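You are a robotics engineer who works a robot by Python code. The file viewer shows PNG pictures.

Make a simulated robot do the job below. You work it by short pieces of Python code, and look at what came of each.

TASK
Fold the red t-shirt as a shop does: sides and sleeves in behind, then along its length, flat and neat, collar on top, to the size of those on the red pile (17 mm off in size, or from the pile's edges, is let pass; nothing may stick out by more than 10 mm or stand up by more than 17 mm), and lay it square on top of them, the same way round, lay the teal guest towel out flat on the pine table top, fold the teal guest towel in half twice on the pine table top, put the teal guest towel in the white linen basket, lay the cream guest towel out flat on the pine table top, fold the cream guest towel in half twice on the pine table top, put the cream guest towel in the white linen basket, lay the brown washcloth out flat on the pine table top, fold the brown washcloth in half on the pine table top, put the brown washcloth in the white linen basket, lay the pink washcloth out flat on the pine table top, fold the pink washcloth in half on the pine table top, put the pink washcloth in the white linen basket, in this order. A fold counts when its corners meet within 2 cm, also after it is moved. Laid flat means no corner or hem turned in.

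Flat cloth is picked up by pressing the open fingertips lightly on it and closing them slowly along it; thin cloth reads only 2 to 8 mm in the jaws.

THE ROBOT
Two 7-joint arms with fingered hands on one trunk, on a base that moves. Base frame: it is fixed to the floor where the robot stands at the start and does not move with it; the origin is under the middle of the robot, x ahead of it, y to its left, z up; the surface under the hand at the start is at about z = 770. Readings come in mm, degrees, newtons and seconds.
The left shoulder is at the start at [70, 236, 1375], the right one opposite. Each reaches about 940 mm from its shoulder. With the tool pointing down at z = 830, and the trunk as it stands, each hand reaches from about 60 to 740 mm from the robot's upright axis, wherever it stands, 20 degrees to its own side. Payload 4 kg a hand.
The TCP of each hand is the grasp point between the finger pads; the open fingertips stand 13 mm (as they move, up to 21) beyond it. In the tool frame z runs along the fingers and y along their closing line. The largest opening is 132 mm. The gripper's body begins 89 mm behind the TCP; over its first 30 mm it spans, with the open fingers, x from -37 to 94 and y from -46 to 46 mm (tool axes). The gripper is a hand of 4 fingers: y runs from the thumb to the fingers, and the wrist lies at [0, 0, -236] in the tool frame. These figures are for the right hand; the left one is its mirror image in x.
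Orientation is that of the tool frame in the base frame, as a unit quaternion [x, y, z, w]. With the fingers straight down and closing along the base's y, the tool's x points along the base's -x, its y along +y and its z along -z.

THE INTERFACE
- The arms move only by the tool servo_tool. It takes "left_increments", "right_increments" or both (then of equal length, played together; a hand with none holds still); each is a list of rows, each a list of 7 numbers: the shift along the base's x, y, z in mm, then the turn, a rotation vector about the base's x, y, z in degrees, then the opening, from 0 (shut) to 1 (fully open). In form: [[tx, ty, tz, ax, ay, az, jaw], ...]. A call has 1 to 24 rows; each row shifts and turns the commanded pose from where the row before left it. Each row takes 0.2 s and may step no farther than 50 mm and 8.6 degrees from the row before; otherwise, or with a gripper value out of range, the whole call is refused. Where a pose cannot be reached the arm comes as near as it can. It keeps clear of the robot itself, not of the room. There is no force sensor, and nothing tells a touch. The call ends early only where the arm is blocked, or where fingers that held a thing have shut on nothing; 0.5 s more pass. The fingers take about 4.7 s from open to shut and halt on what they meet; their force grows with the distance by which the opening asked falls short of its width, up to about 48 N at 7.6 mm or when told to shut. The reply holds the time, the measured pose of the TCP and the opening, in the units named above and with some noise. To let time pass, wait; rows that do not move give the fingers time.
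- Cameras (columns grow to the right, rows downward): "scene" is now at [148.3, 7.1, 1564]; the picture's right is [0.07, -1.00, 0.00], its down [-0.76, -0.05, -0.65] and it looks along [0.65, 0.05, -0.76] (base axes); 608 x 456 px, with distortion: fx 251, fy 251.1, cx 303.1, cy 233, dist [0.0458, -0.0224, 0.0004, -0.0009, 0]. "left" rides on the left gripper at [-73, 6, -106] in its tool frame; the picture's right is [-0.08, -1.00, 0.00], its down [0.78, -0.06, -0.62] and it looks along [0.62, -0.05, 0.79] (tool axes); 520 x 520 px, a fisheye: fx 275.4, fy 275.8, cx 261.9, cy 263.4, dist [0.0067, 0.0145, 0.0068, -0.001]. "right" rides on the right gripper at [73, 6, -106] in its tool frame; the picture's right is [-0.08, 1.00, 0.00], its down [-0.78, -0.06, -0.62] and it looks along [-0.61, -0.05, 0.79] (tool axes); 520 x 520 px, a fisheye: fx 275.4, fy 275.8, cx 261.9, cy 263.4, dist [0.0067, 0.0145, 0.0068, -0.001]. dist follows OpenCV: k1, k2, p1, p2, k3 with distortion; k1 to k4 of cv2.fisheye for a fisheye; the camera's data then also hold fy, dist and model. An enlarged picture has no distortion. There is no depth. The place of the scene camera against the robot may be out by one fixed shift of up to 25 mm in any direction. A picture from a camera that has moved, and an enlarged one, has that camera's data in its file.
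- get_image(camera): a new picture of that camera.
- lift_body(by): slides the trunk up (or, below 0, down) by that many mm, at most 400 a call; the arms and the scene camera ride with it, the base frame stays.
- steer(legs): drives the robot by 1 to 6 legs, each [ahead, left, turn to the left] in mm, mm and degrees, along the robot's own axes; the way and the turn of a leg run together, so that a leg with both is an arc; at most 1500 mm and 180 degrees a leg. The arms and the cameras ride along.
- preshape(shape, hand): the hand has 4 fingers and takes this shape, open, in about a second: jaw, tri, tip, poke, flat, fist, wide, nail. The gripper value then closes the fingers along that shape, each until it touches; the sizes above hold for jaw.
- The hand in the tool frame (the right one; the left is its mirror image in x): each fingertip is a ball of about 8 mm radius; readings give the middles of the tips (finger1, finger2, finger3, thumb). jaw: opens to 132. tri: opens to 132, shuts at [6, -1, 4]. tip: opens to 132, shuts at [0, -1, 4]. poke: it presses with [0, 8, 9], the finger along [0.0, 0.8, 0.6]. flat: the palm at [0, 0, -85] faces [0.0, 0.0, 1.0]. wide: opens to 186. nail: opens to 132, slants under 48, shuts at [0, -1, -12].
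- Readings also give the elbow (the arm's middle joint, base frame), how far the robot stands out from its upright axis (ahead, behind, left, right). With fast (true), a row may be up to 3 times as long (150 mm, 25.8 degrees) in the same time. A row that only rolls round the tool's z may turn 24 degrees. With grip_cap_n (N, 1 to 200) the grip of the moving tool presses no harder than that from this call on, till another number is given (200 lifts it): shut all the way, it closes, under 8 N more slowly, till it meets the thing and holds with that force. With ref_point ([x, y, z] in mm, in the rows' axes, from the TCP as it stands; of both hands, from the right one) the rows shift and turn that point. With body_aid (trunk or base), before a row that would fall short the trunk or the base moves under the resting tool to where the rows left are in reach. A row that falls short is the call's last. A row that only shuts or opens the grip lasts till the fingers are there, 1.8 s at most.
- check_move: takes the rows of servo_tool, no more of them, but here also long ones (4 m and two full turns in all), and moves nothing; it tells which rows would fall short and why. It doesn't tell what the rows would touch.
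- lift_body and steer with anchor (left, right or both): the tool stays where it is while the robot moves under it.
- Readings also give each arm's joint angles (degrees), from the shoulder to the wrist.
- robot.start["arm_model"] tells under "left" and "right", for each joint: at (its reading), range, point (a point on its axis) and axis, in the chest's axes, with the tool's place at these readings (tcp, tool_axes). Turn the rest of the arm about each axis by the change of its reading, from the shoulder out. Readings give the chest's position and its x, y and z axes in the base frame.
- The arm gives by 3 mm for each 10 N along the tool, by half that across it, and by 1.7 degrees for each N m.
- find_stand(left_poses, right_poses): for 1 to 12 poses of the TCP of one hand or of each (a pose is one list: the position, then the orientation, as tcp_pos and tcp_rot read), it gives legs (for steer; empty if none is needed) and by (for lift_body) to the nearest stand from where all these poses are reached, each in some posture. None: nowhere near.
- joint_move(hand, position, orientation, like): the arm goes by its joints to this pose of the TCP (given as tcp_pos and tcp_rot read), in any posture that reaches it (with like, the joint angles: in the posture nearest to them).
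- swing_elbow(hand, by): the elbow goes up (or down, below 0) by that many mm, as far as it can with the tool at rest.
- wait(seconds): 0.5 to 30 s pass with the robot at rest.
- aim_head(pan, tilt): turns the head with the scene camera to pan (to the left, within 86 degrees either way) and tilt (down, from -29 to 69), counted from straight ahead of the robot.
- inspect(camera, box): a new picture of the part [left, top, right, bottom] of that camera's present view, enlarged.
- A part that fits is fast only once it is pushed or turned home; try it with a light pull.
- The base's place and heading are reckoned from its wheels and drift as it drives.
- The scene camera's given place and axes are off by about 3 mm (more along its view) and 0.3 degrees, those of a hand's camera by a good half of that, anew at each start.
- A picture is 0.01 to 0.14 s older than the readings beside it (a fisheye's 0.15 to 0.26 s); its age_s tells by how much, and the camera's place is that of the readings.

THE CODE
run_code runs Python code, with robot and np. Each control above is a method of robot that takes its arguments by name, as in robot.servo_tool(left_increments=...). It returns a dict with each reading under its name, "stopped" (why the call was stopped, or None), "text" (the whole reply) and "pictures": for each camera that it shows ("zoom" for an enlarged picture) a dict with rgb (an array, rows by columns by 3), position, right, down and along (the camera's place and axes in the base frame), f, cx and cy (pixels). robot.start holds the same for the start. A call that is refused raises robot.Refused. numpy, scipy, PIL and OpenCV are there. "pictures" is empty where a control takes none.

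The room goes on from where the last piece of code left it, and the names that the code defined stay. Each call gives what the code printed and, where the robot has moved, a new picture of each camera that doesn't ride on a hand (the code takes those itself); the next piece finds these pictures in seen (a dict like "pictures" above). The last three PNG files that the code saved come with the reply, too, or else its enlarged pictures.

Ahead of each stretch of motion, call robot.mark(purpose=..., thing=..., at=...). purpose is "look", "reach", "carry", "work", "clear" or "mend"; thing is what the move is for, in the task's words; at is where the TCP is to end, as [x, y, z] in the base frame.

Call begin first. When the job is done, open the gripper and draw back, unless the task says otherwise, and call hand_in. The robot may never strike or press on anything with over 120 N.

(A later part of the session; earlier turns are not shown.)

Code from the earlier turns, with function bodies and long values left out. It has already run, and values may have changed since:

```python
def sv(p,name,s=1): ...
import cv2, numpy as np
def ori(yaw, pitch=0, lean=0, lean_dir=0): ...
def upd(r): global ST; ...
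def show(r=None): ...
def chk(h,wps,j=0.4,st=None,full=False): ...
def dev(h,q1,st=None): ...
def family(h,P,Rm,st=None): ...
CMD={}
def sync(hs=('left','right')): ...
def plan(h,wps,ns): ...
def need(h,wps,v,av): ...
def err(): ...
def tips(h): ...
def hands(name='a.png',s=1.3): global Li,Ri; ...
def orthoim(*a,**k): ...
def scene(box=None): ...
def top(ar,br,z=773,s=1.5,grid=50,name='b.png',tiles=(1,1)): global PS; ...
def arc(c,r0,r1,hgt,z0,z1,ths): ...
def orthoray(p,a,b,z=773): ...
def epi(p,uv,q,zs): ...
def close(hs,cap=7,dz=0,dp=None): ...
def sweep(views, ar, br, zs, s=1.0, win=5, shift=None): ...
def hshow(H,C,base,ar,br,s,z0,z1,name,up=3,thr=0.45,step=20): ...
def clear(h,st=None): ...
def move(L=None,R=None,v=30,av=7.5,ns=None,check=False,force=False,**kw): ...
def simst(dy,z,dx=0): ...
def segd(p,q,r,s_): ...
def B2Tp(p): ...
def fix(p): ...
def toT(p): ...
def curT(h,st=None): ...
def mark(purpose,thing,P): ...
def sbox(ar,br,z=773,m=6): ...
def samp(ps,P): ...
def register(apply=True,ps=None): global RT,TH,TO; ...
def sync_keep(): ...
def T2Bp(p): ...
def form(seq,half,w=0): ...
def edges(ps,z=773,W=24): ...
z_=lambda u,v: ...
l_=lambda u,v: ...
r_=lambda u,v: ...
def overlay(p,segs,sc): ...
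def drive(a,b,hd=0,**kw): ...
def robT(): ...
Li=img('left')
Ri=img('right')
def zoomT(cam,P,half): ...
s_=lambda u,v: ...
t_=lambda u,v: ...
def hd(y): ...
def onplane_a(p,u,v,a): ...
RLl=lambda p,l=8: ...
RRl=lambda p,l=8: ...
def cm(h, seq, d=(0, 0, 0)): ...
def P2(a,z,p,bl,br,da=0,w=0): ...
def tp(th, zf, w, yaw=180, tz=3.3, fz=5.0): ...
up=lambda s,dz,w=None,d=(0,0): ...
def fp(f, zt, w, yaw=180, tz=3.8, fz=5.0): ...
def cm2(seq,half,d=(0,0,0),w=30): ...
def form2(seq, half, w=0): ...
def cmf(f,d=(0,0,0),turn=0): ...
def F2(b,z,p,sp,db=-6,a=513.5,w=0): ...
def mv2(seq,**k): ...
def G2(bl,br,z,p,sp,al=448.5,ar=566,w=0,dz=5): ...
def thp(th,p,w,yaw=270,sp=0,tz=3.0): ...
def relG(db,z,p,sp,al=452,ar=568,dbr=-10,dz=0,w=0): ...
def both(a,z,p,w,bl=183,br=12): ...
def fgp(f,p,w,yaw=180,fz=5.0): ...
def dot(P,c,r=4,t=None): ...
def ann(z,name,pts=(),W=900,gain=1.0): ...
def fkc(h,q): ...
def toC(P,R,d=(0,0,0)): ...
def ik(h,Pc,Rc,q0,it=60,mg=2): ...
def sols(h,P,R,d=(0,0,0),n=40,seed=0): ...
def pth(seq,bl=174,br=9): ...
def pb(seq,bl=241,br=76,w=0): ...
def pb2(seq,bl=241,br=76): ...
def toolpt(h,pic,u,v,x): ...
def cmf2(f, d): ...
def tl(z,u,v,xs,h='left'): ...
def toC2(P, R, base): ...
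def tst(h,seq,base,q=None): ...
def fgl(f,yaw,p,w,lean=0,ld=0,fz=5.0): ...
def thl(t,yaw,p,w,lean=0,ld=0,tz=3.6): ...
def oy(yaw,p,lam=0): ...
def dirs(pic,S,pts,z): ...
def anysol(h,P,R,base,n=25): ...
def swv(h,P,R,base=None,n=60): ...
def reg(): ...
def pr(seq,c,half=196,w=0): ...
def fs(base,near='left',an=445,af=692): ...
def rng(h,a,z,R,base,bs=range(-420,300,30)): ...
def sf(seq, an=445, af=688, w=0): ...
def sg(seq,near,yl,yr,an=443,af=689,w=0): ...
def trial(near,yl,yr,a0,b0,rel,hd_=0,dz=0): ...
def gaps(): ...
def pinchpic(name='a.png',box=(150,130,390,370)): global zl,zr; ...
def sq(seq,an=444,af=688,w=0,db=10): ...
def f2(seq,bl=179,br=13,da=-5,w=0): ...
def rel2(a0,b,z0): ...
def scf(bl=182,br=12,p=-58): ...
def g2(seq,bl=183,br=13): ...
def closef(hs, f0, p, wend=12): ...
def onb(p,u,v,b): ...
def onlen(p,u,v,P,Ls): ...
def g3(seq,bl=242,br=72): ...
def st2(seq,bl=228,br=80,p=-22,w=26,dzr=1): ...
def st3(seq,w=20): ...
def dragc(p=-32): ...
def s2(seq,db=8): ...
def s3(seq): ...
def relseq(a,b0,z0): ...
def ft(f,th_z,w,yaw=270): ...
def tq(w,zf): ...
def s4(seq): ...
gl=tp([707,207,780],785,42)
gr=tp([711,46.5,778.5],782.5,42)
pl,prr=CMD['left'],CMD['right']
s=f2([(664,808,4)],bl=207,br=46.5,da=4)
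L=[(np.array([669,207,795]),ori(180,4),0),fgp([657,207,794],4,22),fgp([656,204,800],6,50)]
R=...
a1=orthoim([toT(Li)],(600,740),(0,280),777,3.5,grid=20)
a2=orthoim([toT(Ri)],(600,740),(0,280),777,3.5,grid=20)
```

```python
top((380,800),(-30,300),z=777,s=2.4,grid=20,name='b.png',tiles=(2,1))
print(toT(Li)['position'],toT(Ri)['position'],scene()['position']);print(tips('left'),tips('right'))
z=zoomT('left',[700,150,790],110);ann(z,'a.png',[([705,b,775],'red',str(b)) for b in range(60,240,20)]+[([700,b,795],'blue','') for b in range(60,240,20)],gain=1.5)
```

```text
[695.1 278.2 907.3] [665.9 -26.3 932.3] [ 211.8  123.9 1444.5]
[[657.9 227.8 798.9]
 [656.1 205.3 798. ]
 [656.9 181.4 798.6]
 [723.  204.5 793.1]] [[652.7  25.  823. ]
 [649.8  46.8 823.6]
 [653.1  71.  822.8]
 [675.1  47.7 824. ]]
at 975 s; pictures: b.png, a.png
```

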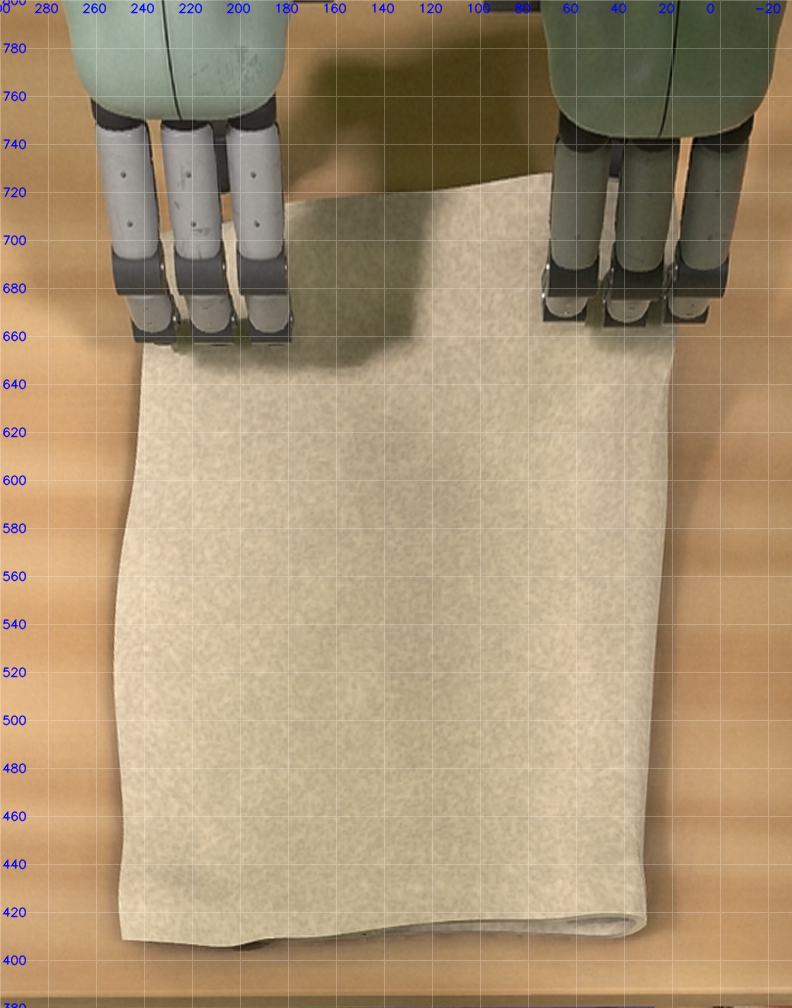

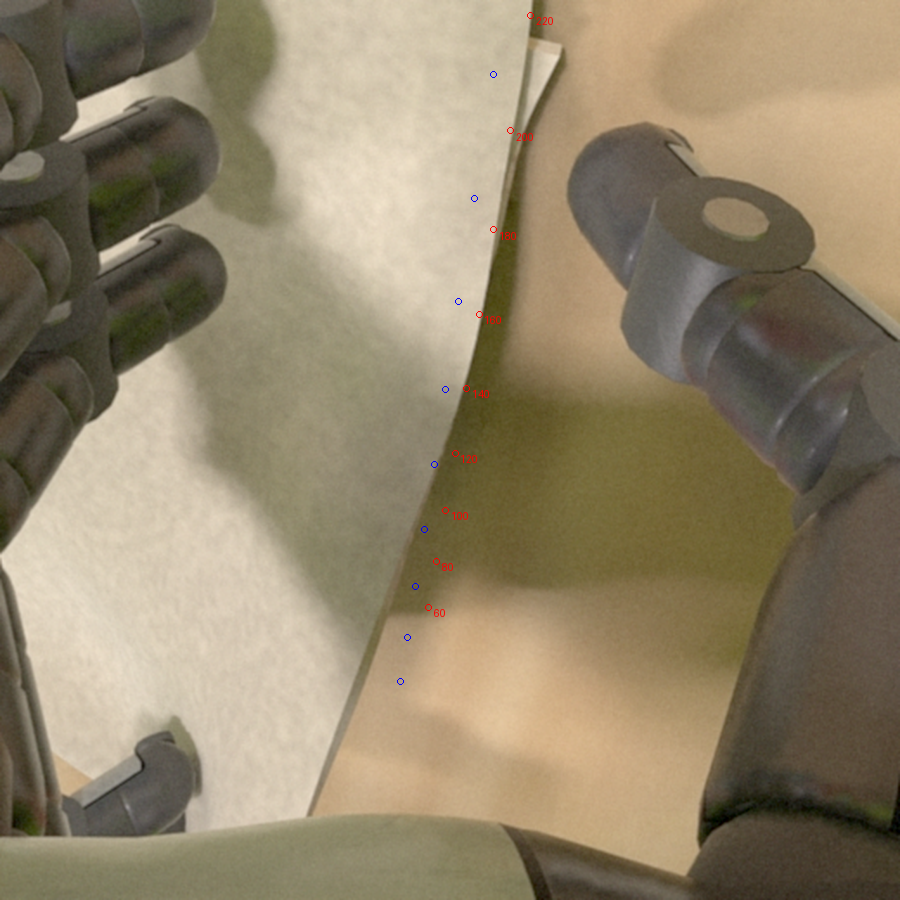

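```python
mark('mend','cream guest towel',[670,182,795])
L=[thl([722,190,792],180,6,66,6,270),thl([719,178,782],180,6,78,10,270)]
R=[(np.array([660,47,834]),ori(180,4),0),(np.array([656,48,841]),ori(180,4),0)]
move(L=L,R=R,v=8);upd(robot.wait(seconds=0.5))
print(gaps(),tips('left'));hands('a.png')
a1=orthoim([toT(Li)],(620,760),(60,280),777,4,grid=20)
a2=orthoim([scene(sbox((620,760),(60,280),777))],(620,760),(60,280),777,4,grid=20)
sv(np.vstack([a1,a2]),'c.png',1.0)
print(toT(Li)['position'])
```

```text
left T [672.5 180.8 791.7] err [0.9 1.3 1.2] ang 0.3 w 76.2 q [85, 6, -121, 54, -56, 25, -36]
right T [657.1  49.  841.1] err [1.1 1.  0.1] ang 0.2 w 12.9 q [88, 10, -111, 64, -72, 11, -34]
[np.float64(82.1), np.float64(9.2)] [[622.  203.3 787.9]
 [626.2 180.2 791.1]
 [624.9 158.7 795. ]
 [724.  179.1 783.6]]
[678.  270.7 883.4]
at 977 s; pictures: scene, a.png, c.png
```

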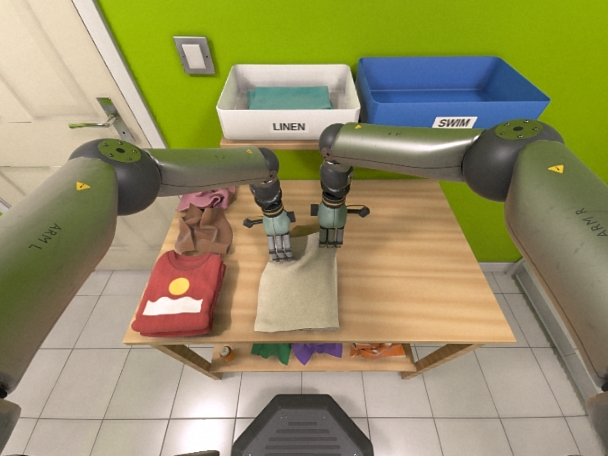

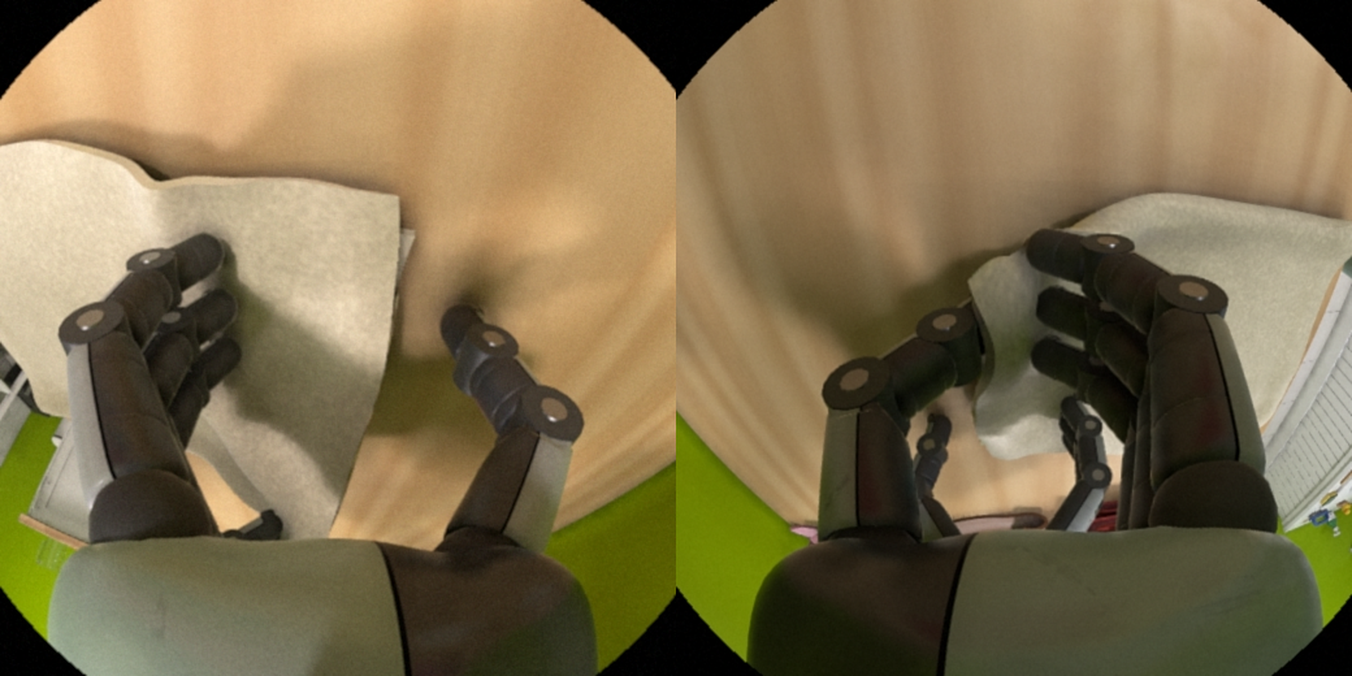

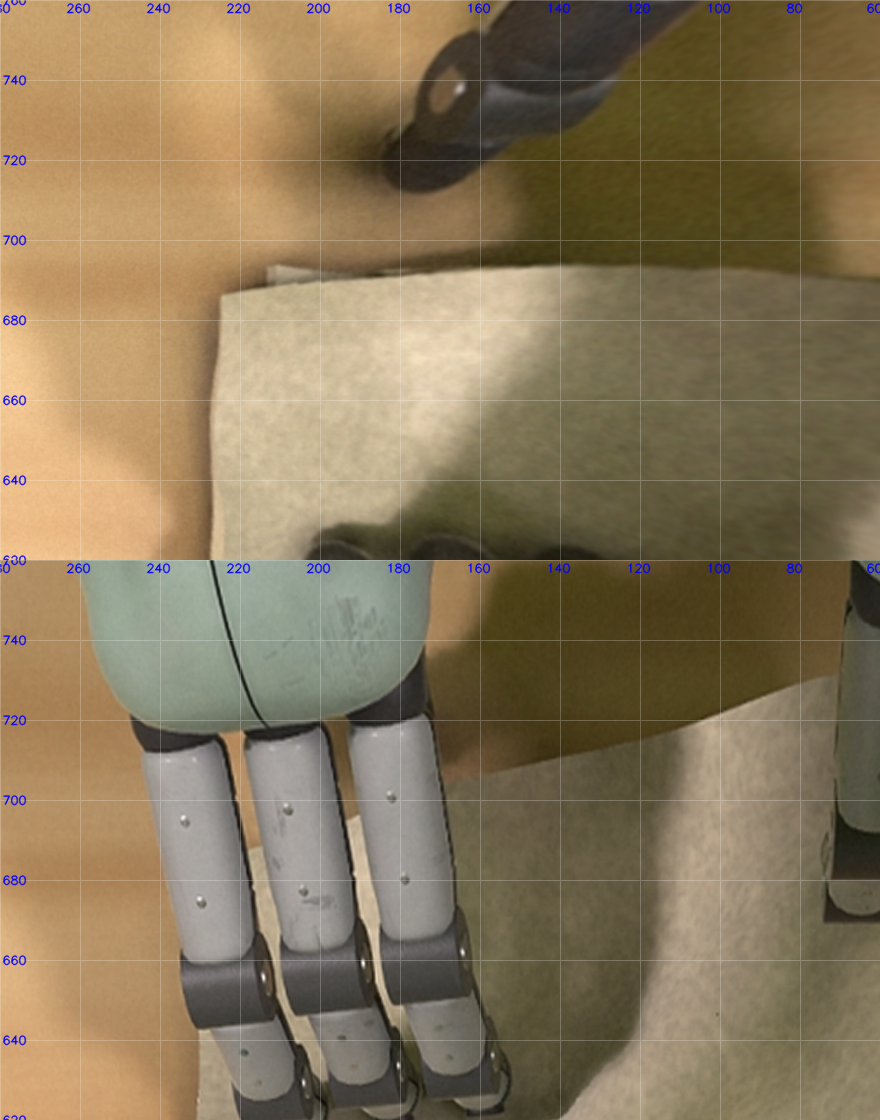

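```python
L=[thl([712,171,781],180,8,58,10,270),thl([700,170,781],180,11,42,10,270),thl([686,171,781],180,14,27,10,270)]
move(L=L,v=7);upd(robot.wait(seconds=0.5))
print(gaps(),tips('left'));hands('a.png');pinchpic('b.png',box=(130,110,410,390))
```

```text
left T [667.8 173.2 790.9] err [2.8 0.7 1.1] ang 0.8 w 34.0 q [83, -4, -129, 37, -59, 42, -41]
right T [657.2  48.9 841.3] err [1.2 0.9 0.3] ang 0.2 w 12.9 q [88, 10, -111, 64, -72, 11, -34]
[np.float64(19.6), np.float64(9.2)] [[643.  197.  786.6]
 [646.5 174.6 790.2]
 [647.7 151.2 795.3]
 [681.8 173.6 784.8]]
at 981 s; pictures: scene, a.png, b.png
```

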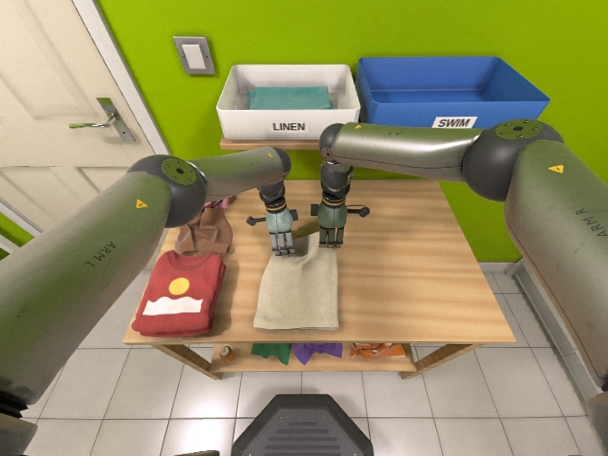

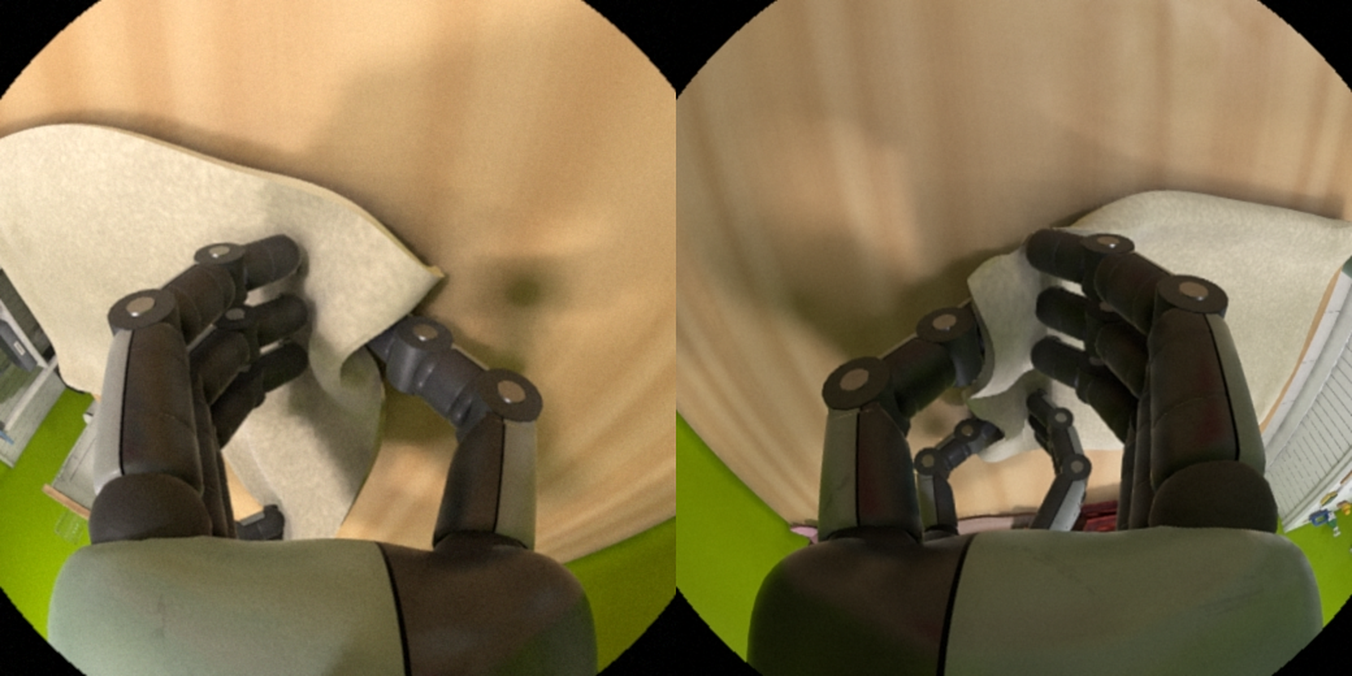

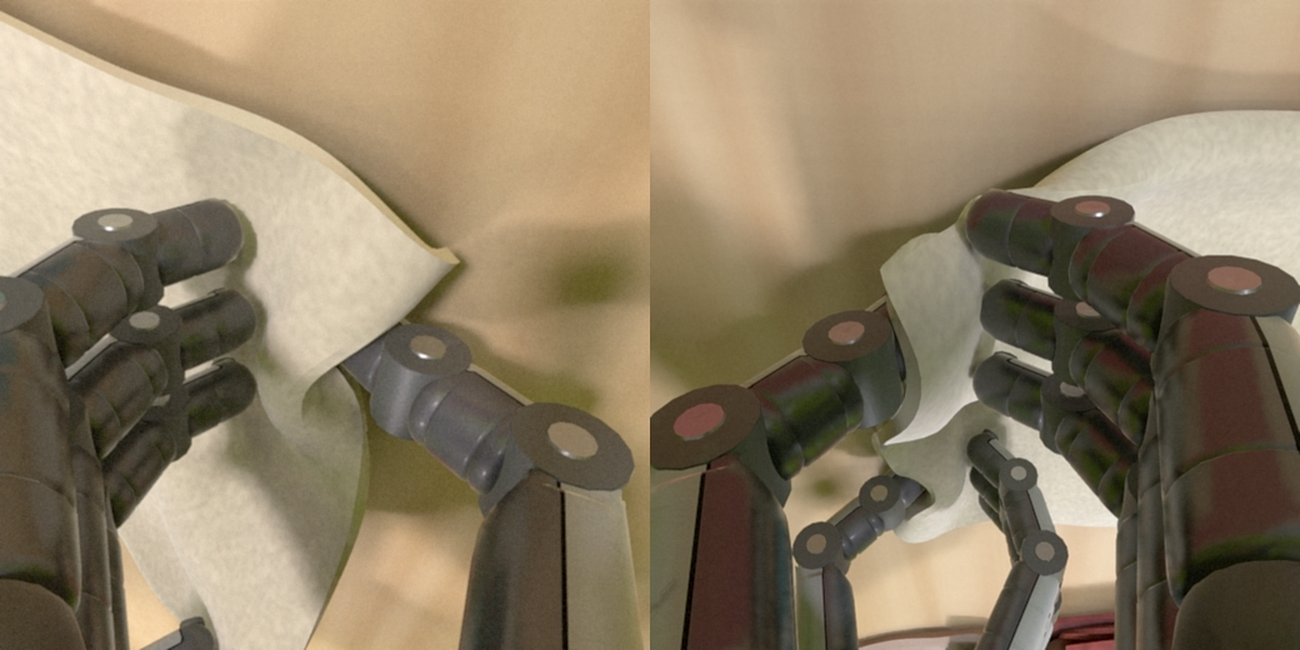

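```python
z1=zoomT('left',[682,180,795],60);z2=zoomT('right',[682,180,795],42)
ann(z1,'a.png',[(tips('left')[3],'red','th')],gain=1.7);ann(z2,'b.png',[(tips('left')[3],'red','th')],gain=1.9)
top((380,800),(-30,300),z=777,s=2.4,grid=20,name='c.png',tiles=(2,1))
```

```text
at 981 s; pictures: a.png, b.png, c.png
```

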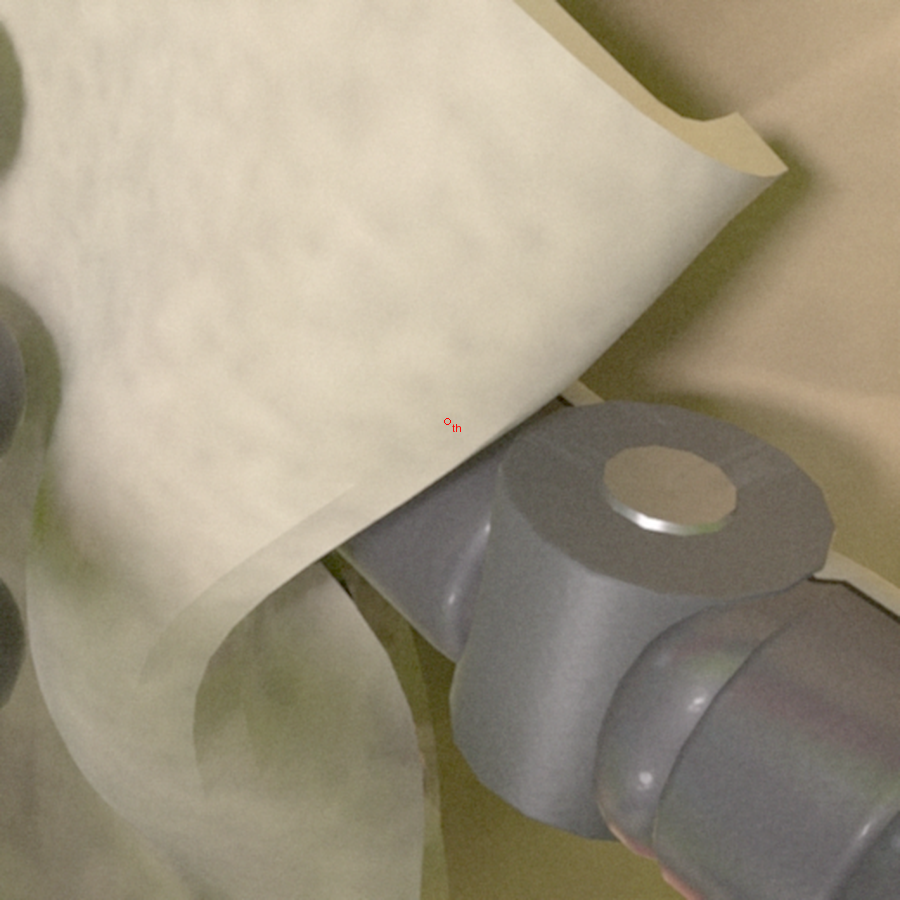

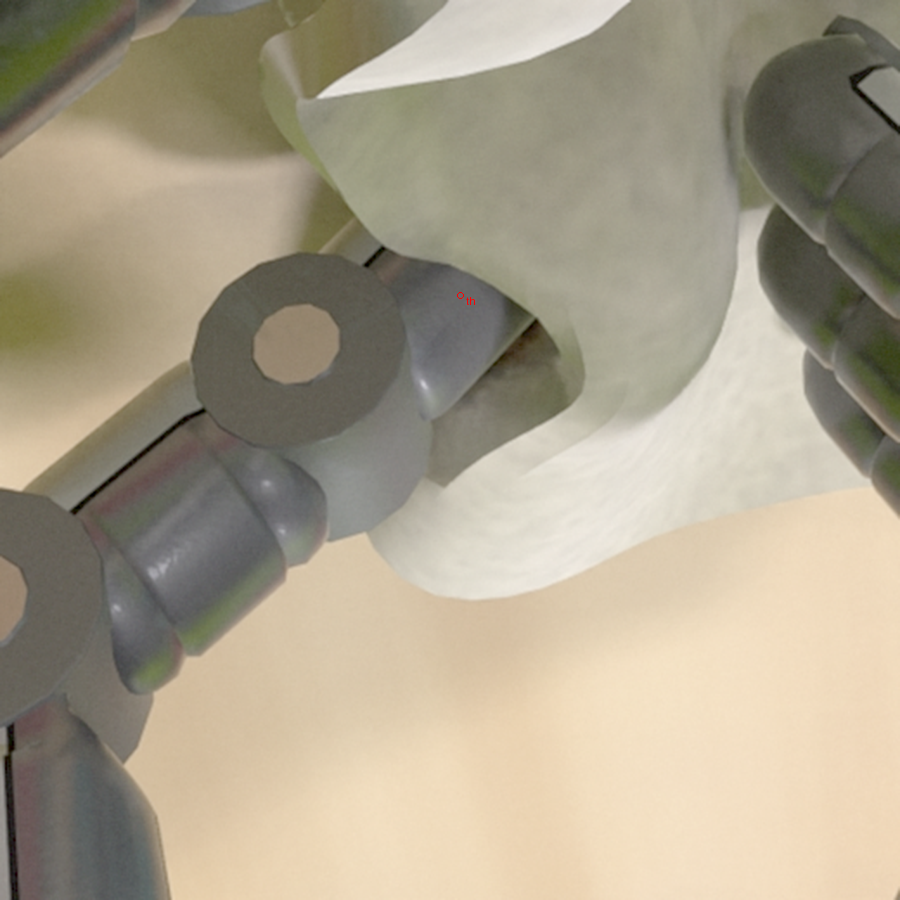

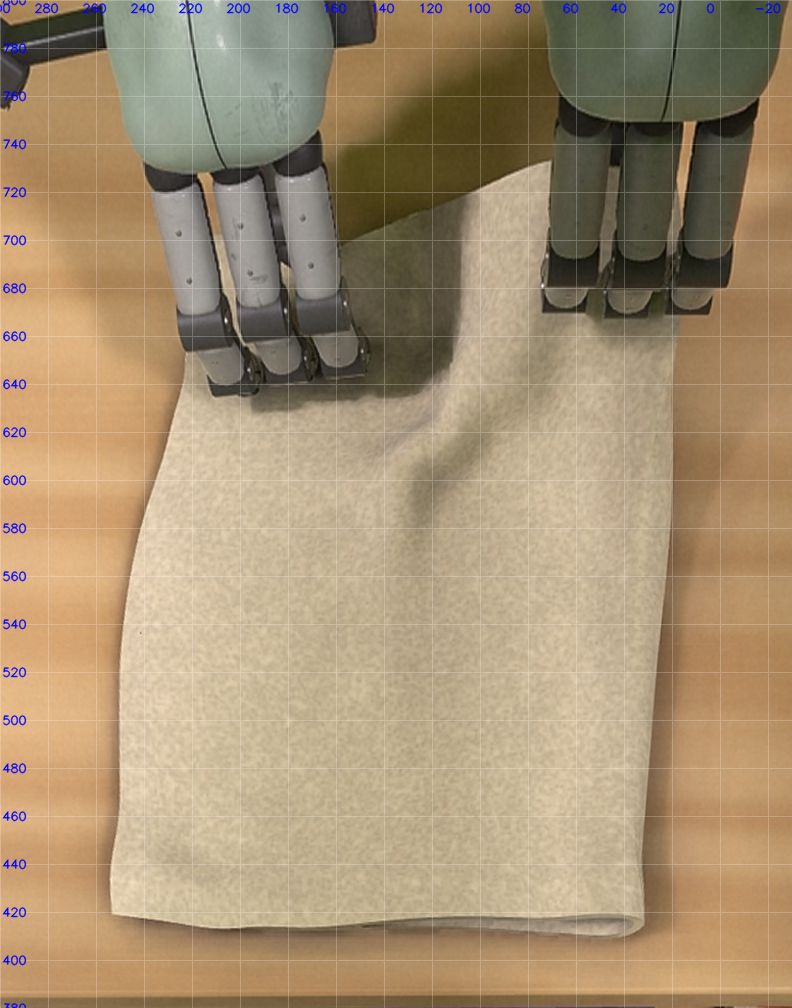

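```python
close(['left'],dz=0,dp=dict(left=(2,0,0)))
print(gaps())
pl=CMD['left']
move(L=[(pl[0]+[0,0,5],pl[1],0)],v=5);upd(robot.wait(seconds=0.6));print(gaps())
move(L=[(np.array([662,180,815]),ori(180,8,5,270),0)],R=[(np.array([657,47,830]),ori(180,4),0)],v=8);upd(robot.wait(seconds=0.5))
print(gaps());hands('a.png');pinchpic('b.png',box=(130,110,410,390))
```

```text
left T [666.1 173.9 790.3] err [-0.9  1.3  0.5] ang 0.2 w 17.4 q [83, -5, -132, 35, -59, 45, -41]
right T [656.7  49.2 841.6] err [0.7 1.2 0.6] ang 0.1 w 12.9 q [88, 10, -111, 64, -72, 11, -35]
left w 17.0 [[-23.0, 17.7, 4.7], [0.2, 15.6, 5.3], [23.4, 13.3, 3.2], [0.5, -14.9, 2.2]]
[np.float64(14.5), np.float64(9.2)]
left T [665.3 173.1 793.3] err [-1.7  0.5 -1.5] ang 0.2 w 16.3 q [83, -5, -131, 36, -60, 44, -41]
right T [656.8  49.1 841.5] err [0.8 1.1 0.5] ang 0.2 w 12.9 q [88, 10, -111, 64, -72, 11, -34]
[np.float64(14.7), np.float64(9.2)]
left T [662.7 180.6 814.3] err [ 0.7  0.6 -0.7] ang 0.4 w 11.5 q [87, 3, -119, 53, -64, 24, -36]
right T [658.   48.1 829.9] err [ 1.   1.1 -0.1] ang 0.2 w 12.9 q [87, 9, -112, 63, -71, 11, -35]
[np.float64(12.3), np.float64(9.2)]
at 986 s; pictures: scene, a.png, b.png
```

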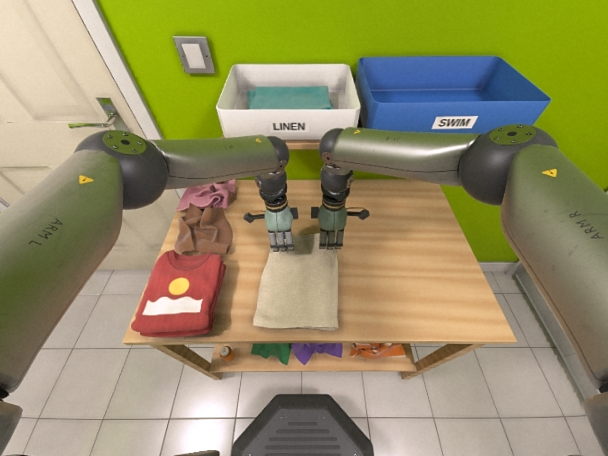

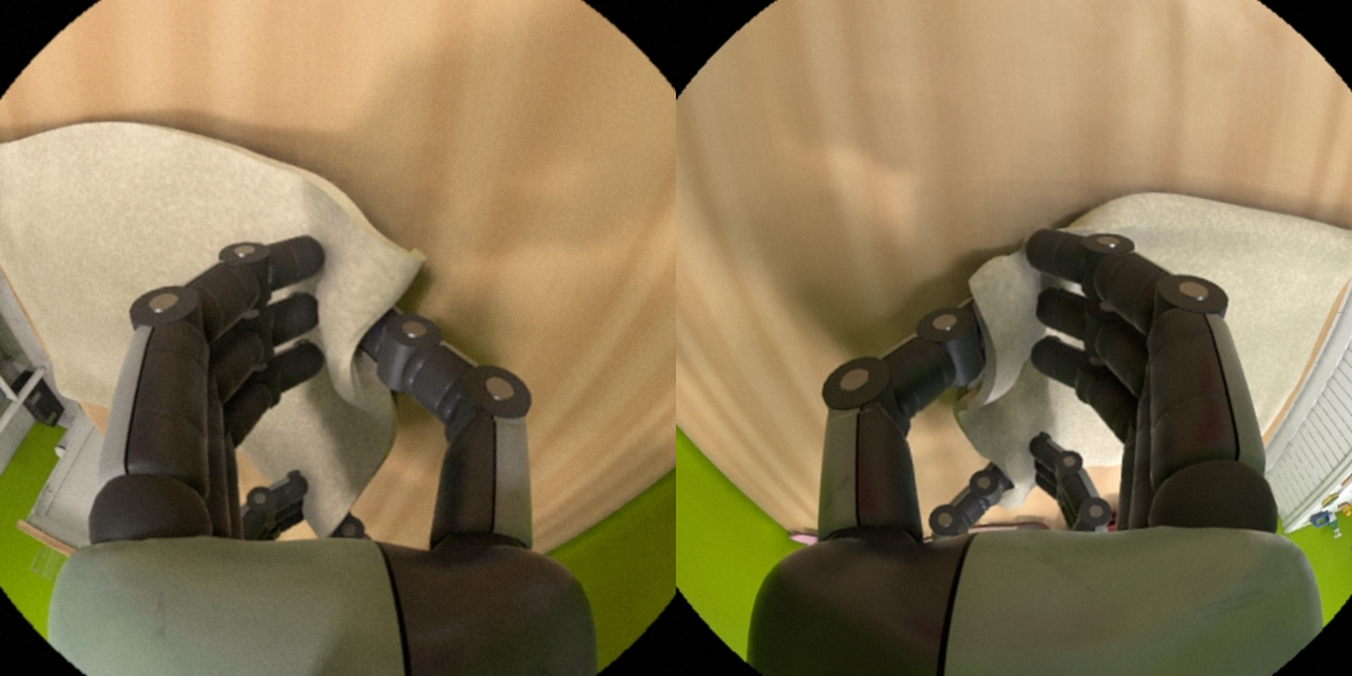

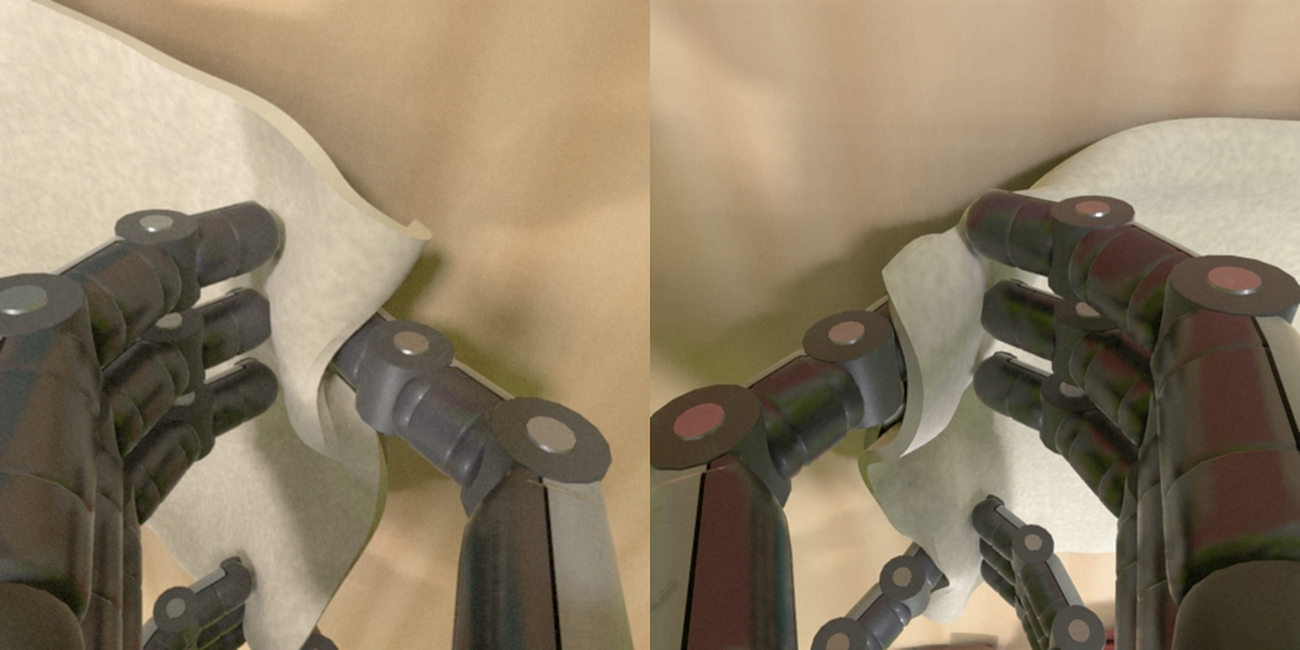

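```python
mark('work','cream guest towel',[475,209,805])
def LR(ls,rs,w=0): return dict(L=[(np.array(s[:3],float),ori(180,s[3]),w) for s in ls],R=[(np.array(s[:3],float),ori(180,s[3]),w) for s in rs])
s=LR([(646,191,838,2),(603,200,860,-5),(556,206,864,-10),(520,208,848,-14)],[(640,49,845,0),(594,53,868,-5),(541,57,874,-10),(502,59,857,-14)])
move(**s,v=14);upd(robot.wait(seconds=0.5))
print(gaps());hands('a.png')
a1=orthoim([toT(Li)],(380,620),(130,290),779,3.5,grid=20)
a2=orthoim([toT(Ri)],(380,620),(-10,150),779,3.5,grid=20)
sv(np.hstack([a1,a2]),'c.png',1.0)
top((380,680),(-30,300),z=779,s=2.6,grid=20,name='b.png')
print(toT(Li)['position'],toT(Ri)['position'])
```

```text
left T [521.1 207.4 847.3] err [ 1.1 -0.6 -0.7] ang 0.1 w 9.2 q [92, 21, -115, 115, -67, -23, 2]
right T [503.4  60.6 857.6] err [1.4 1.6 0.6] ang 0.4 w 11.5 q [91, 20, -112, 118, -71, -23, 6]
[np.float64(9.9), np.float64(7.9)]
[489.2 281.1 948.8] [471.8 -13.4 958.8]
at 991 s; pictures: scene, a.png, c.png, b.png
```

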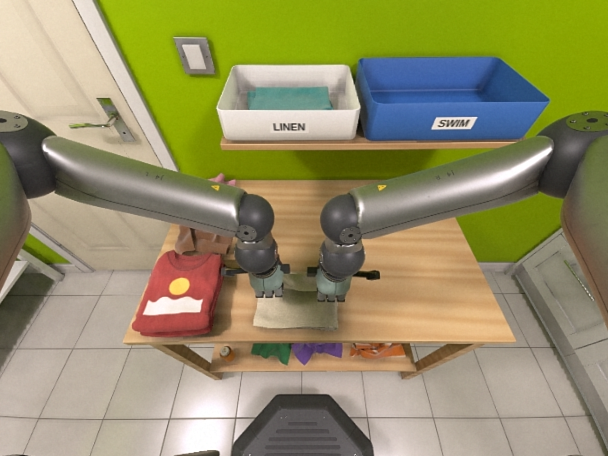

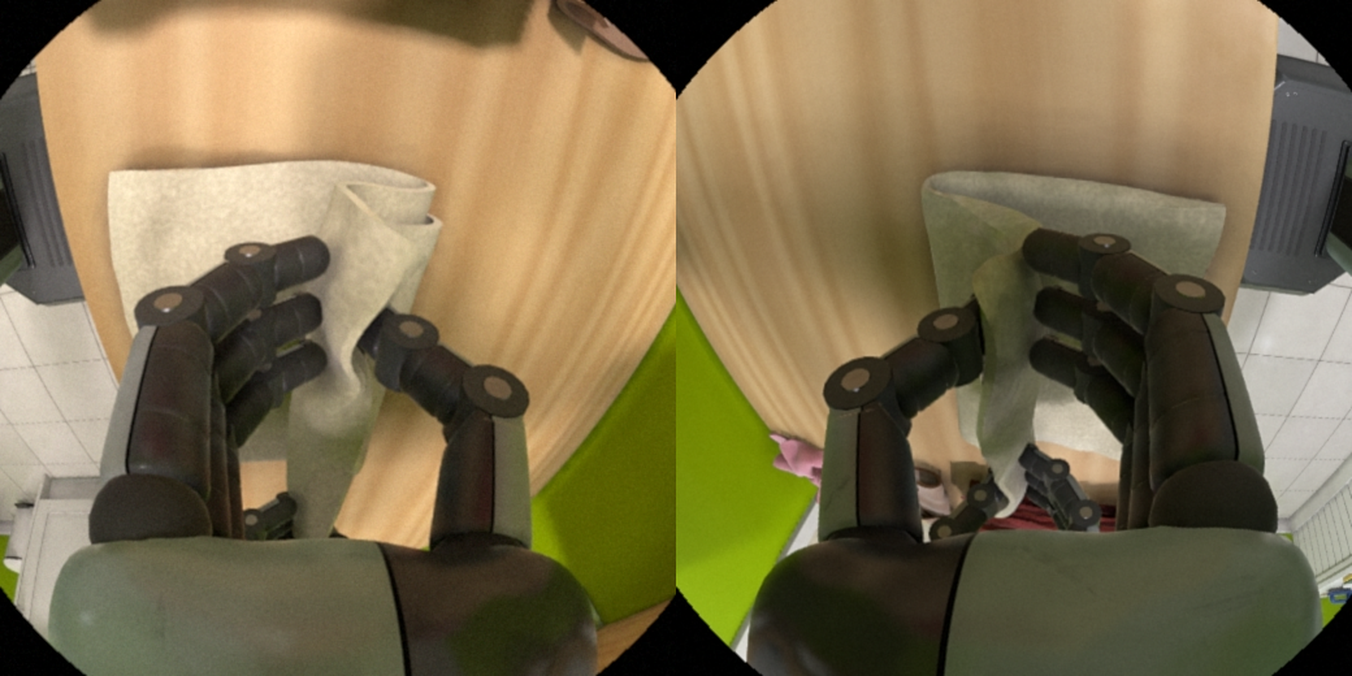

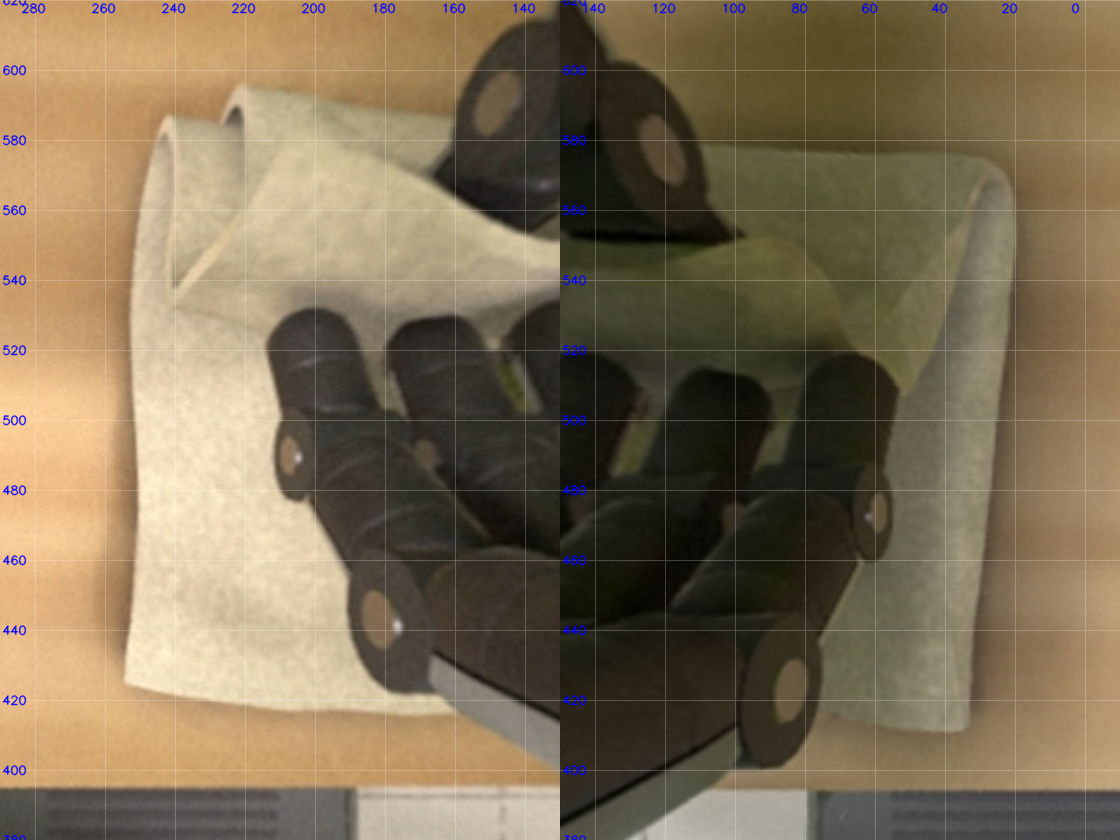

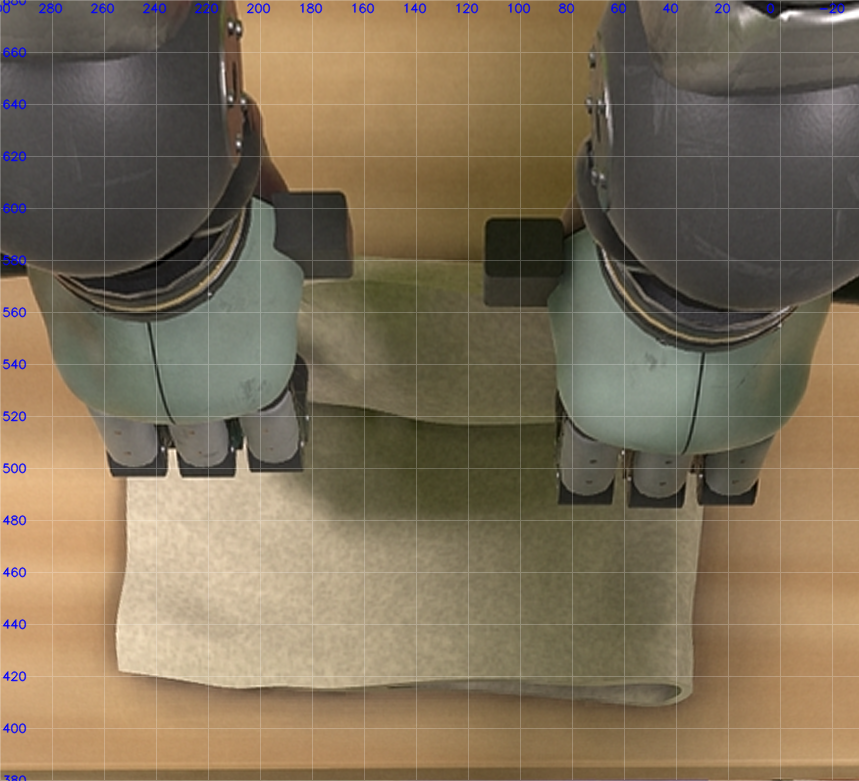

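```python
s=LR([(492,210,842,-15),(475,211,827,-16),(466,211,812,-16)],[(476,61,846,-15),(459,62,828,-16),(451,62,812,-16)])
move(**s,v=9);upd(robot.wait(seconds=0.5))
print(gaps());hands('a.png')
a1=orthoim([toT(Li)],(380,620),(130,290),785,3.5,grid=20)
a2=orthoim([toT(Ri)],(380,620),(-10,150),785,3.5,grid=20)
sv(np.hstack([a1,a2]),'c.png',1.0)
top((380,680),(-30,300),z=779,s=2.6,grid=20,name='b.png')
print(toT(Li)['position'],toT(Ri)['position'])
```

```text
left T [466.2 211.2 811.8] err [ 0.2  0.2 -0.2] ang 0.4 w 9.2 q [88, 19, -120, 122, -67, -33, 11]
right T [452.2  63.5 812.6] err [1.2 1.5 0.6] ang 0.1 w 11.5 q [88, 15, -121, 123, -69, -33, 17]
[np.float64(9.9), np.float64(7.9)]
[431.9 285.1 912.3] [416.8 -10.5 913.1]
at 994 s; pictures: scene, a.png, c.png, b.png
```

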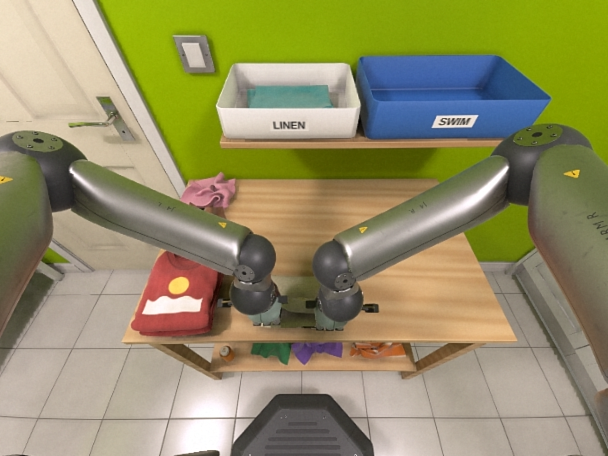

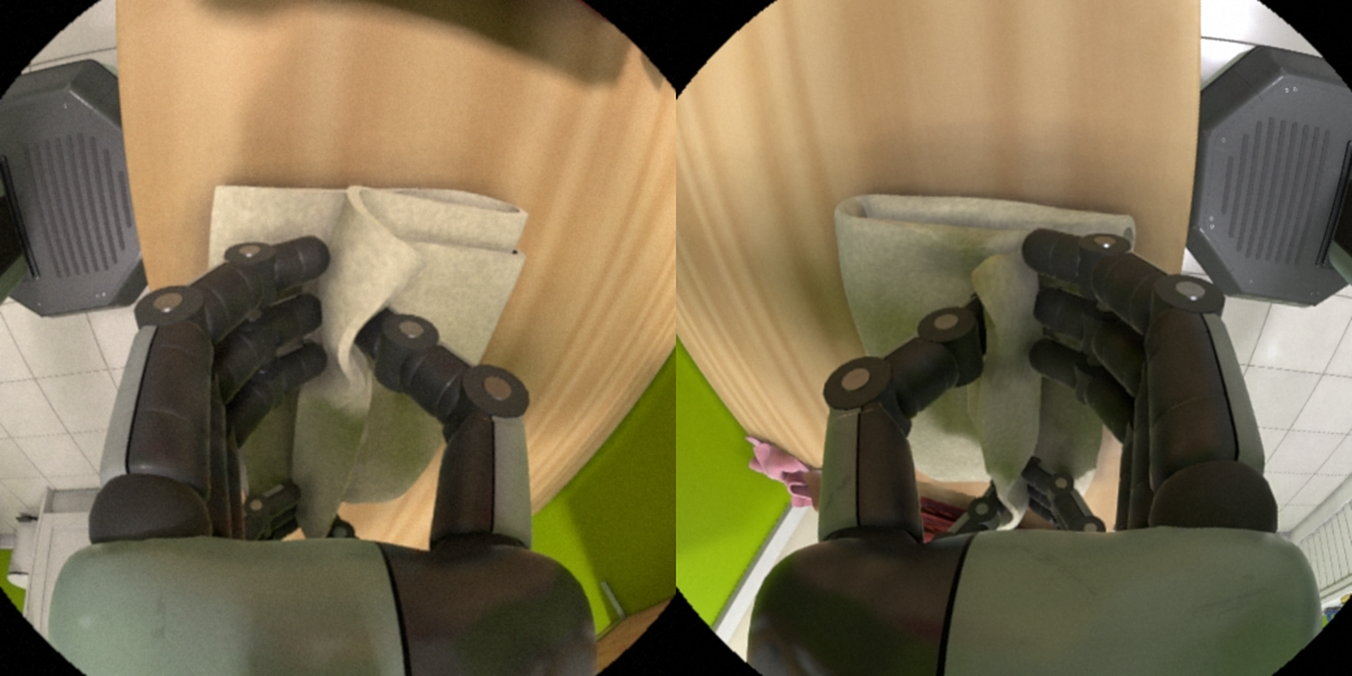

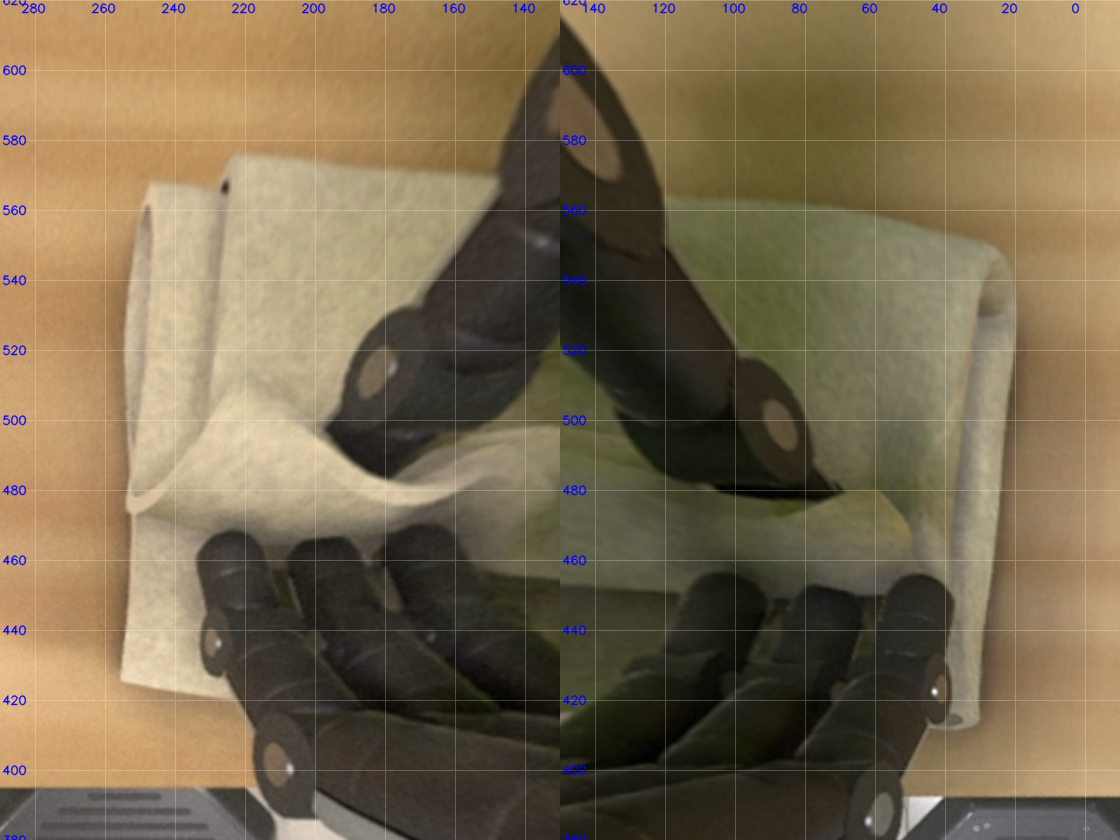

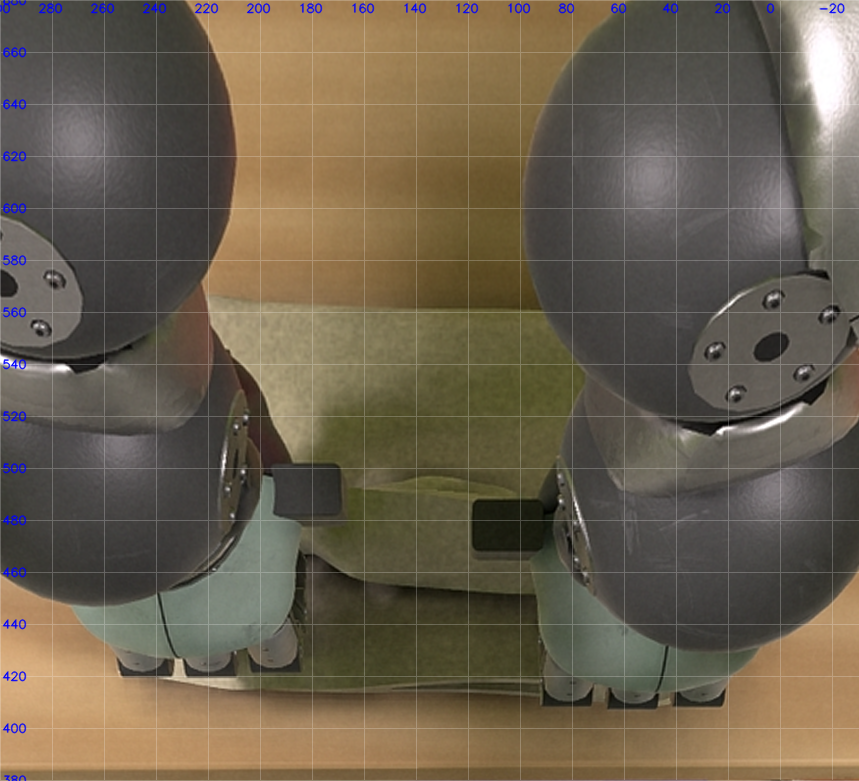

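```python
mark('clear','cream guest towel',[445,211,806])
L=[(np.array([468,211,805]),ori(180,-15),0),thl([480,211,804],180,-8,22),thl([472,211,803],180,0,36)]
R=[(np.array([452,62,806]),ori(180,-15),0),thl([464,62,805],180,-8,22),thl([458,62,805],180,0,36)]
move(L=L,R=R,v=7);upd(robot.wait(seconds=0.6))
print(gaps());hands('a.png')
a1=orthoim([toT(Li)],(380,620),(130,290),785,3.5,grid=20)
a2=orthoim([toT(Ri)],(380,620),(-10,150),785,3.5,grid=20)
sv(np.hstack([a1,a2]),'c.png',1.0)
print(toT(Li)['position'],toT(Ri)['position'])
```

```text
left T [445.6 211.4 806.5] err [ 0.6  0.4 -0.1] ang 0.5 w 41.4 q [87, 22, -116, 116, -66, -14, 1]
right T [431.3  63.3 808.9] err [0.3 1.3 0.3] ang 0.1 w 35.9 q [88, 19, -117, 117, -66, -14, 6]
[np.float64(28.3), np.float64(37.4)]
[439.8 285.1 912. ] [425.4 -10.4 915.1]
at 997 s; pictures: scene, a.png, c.png
```

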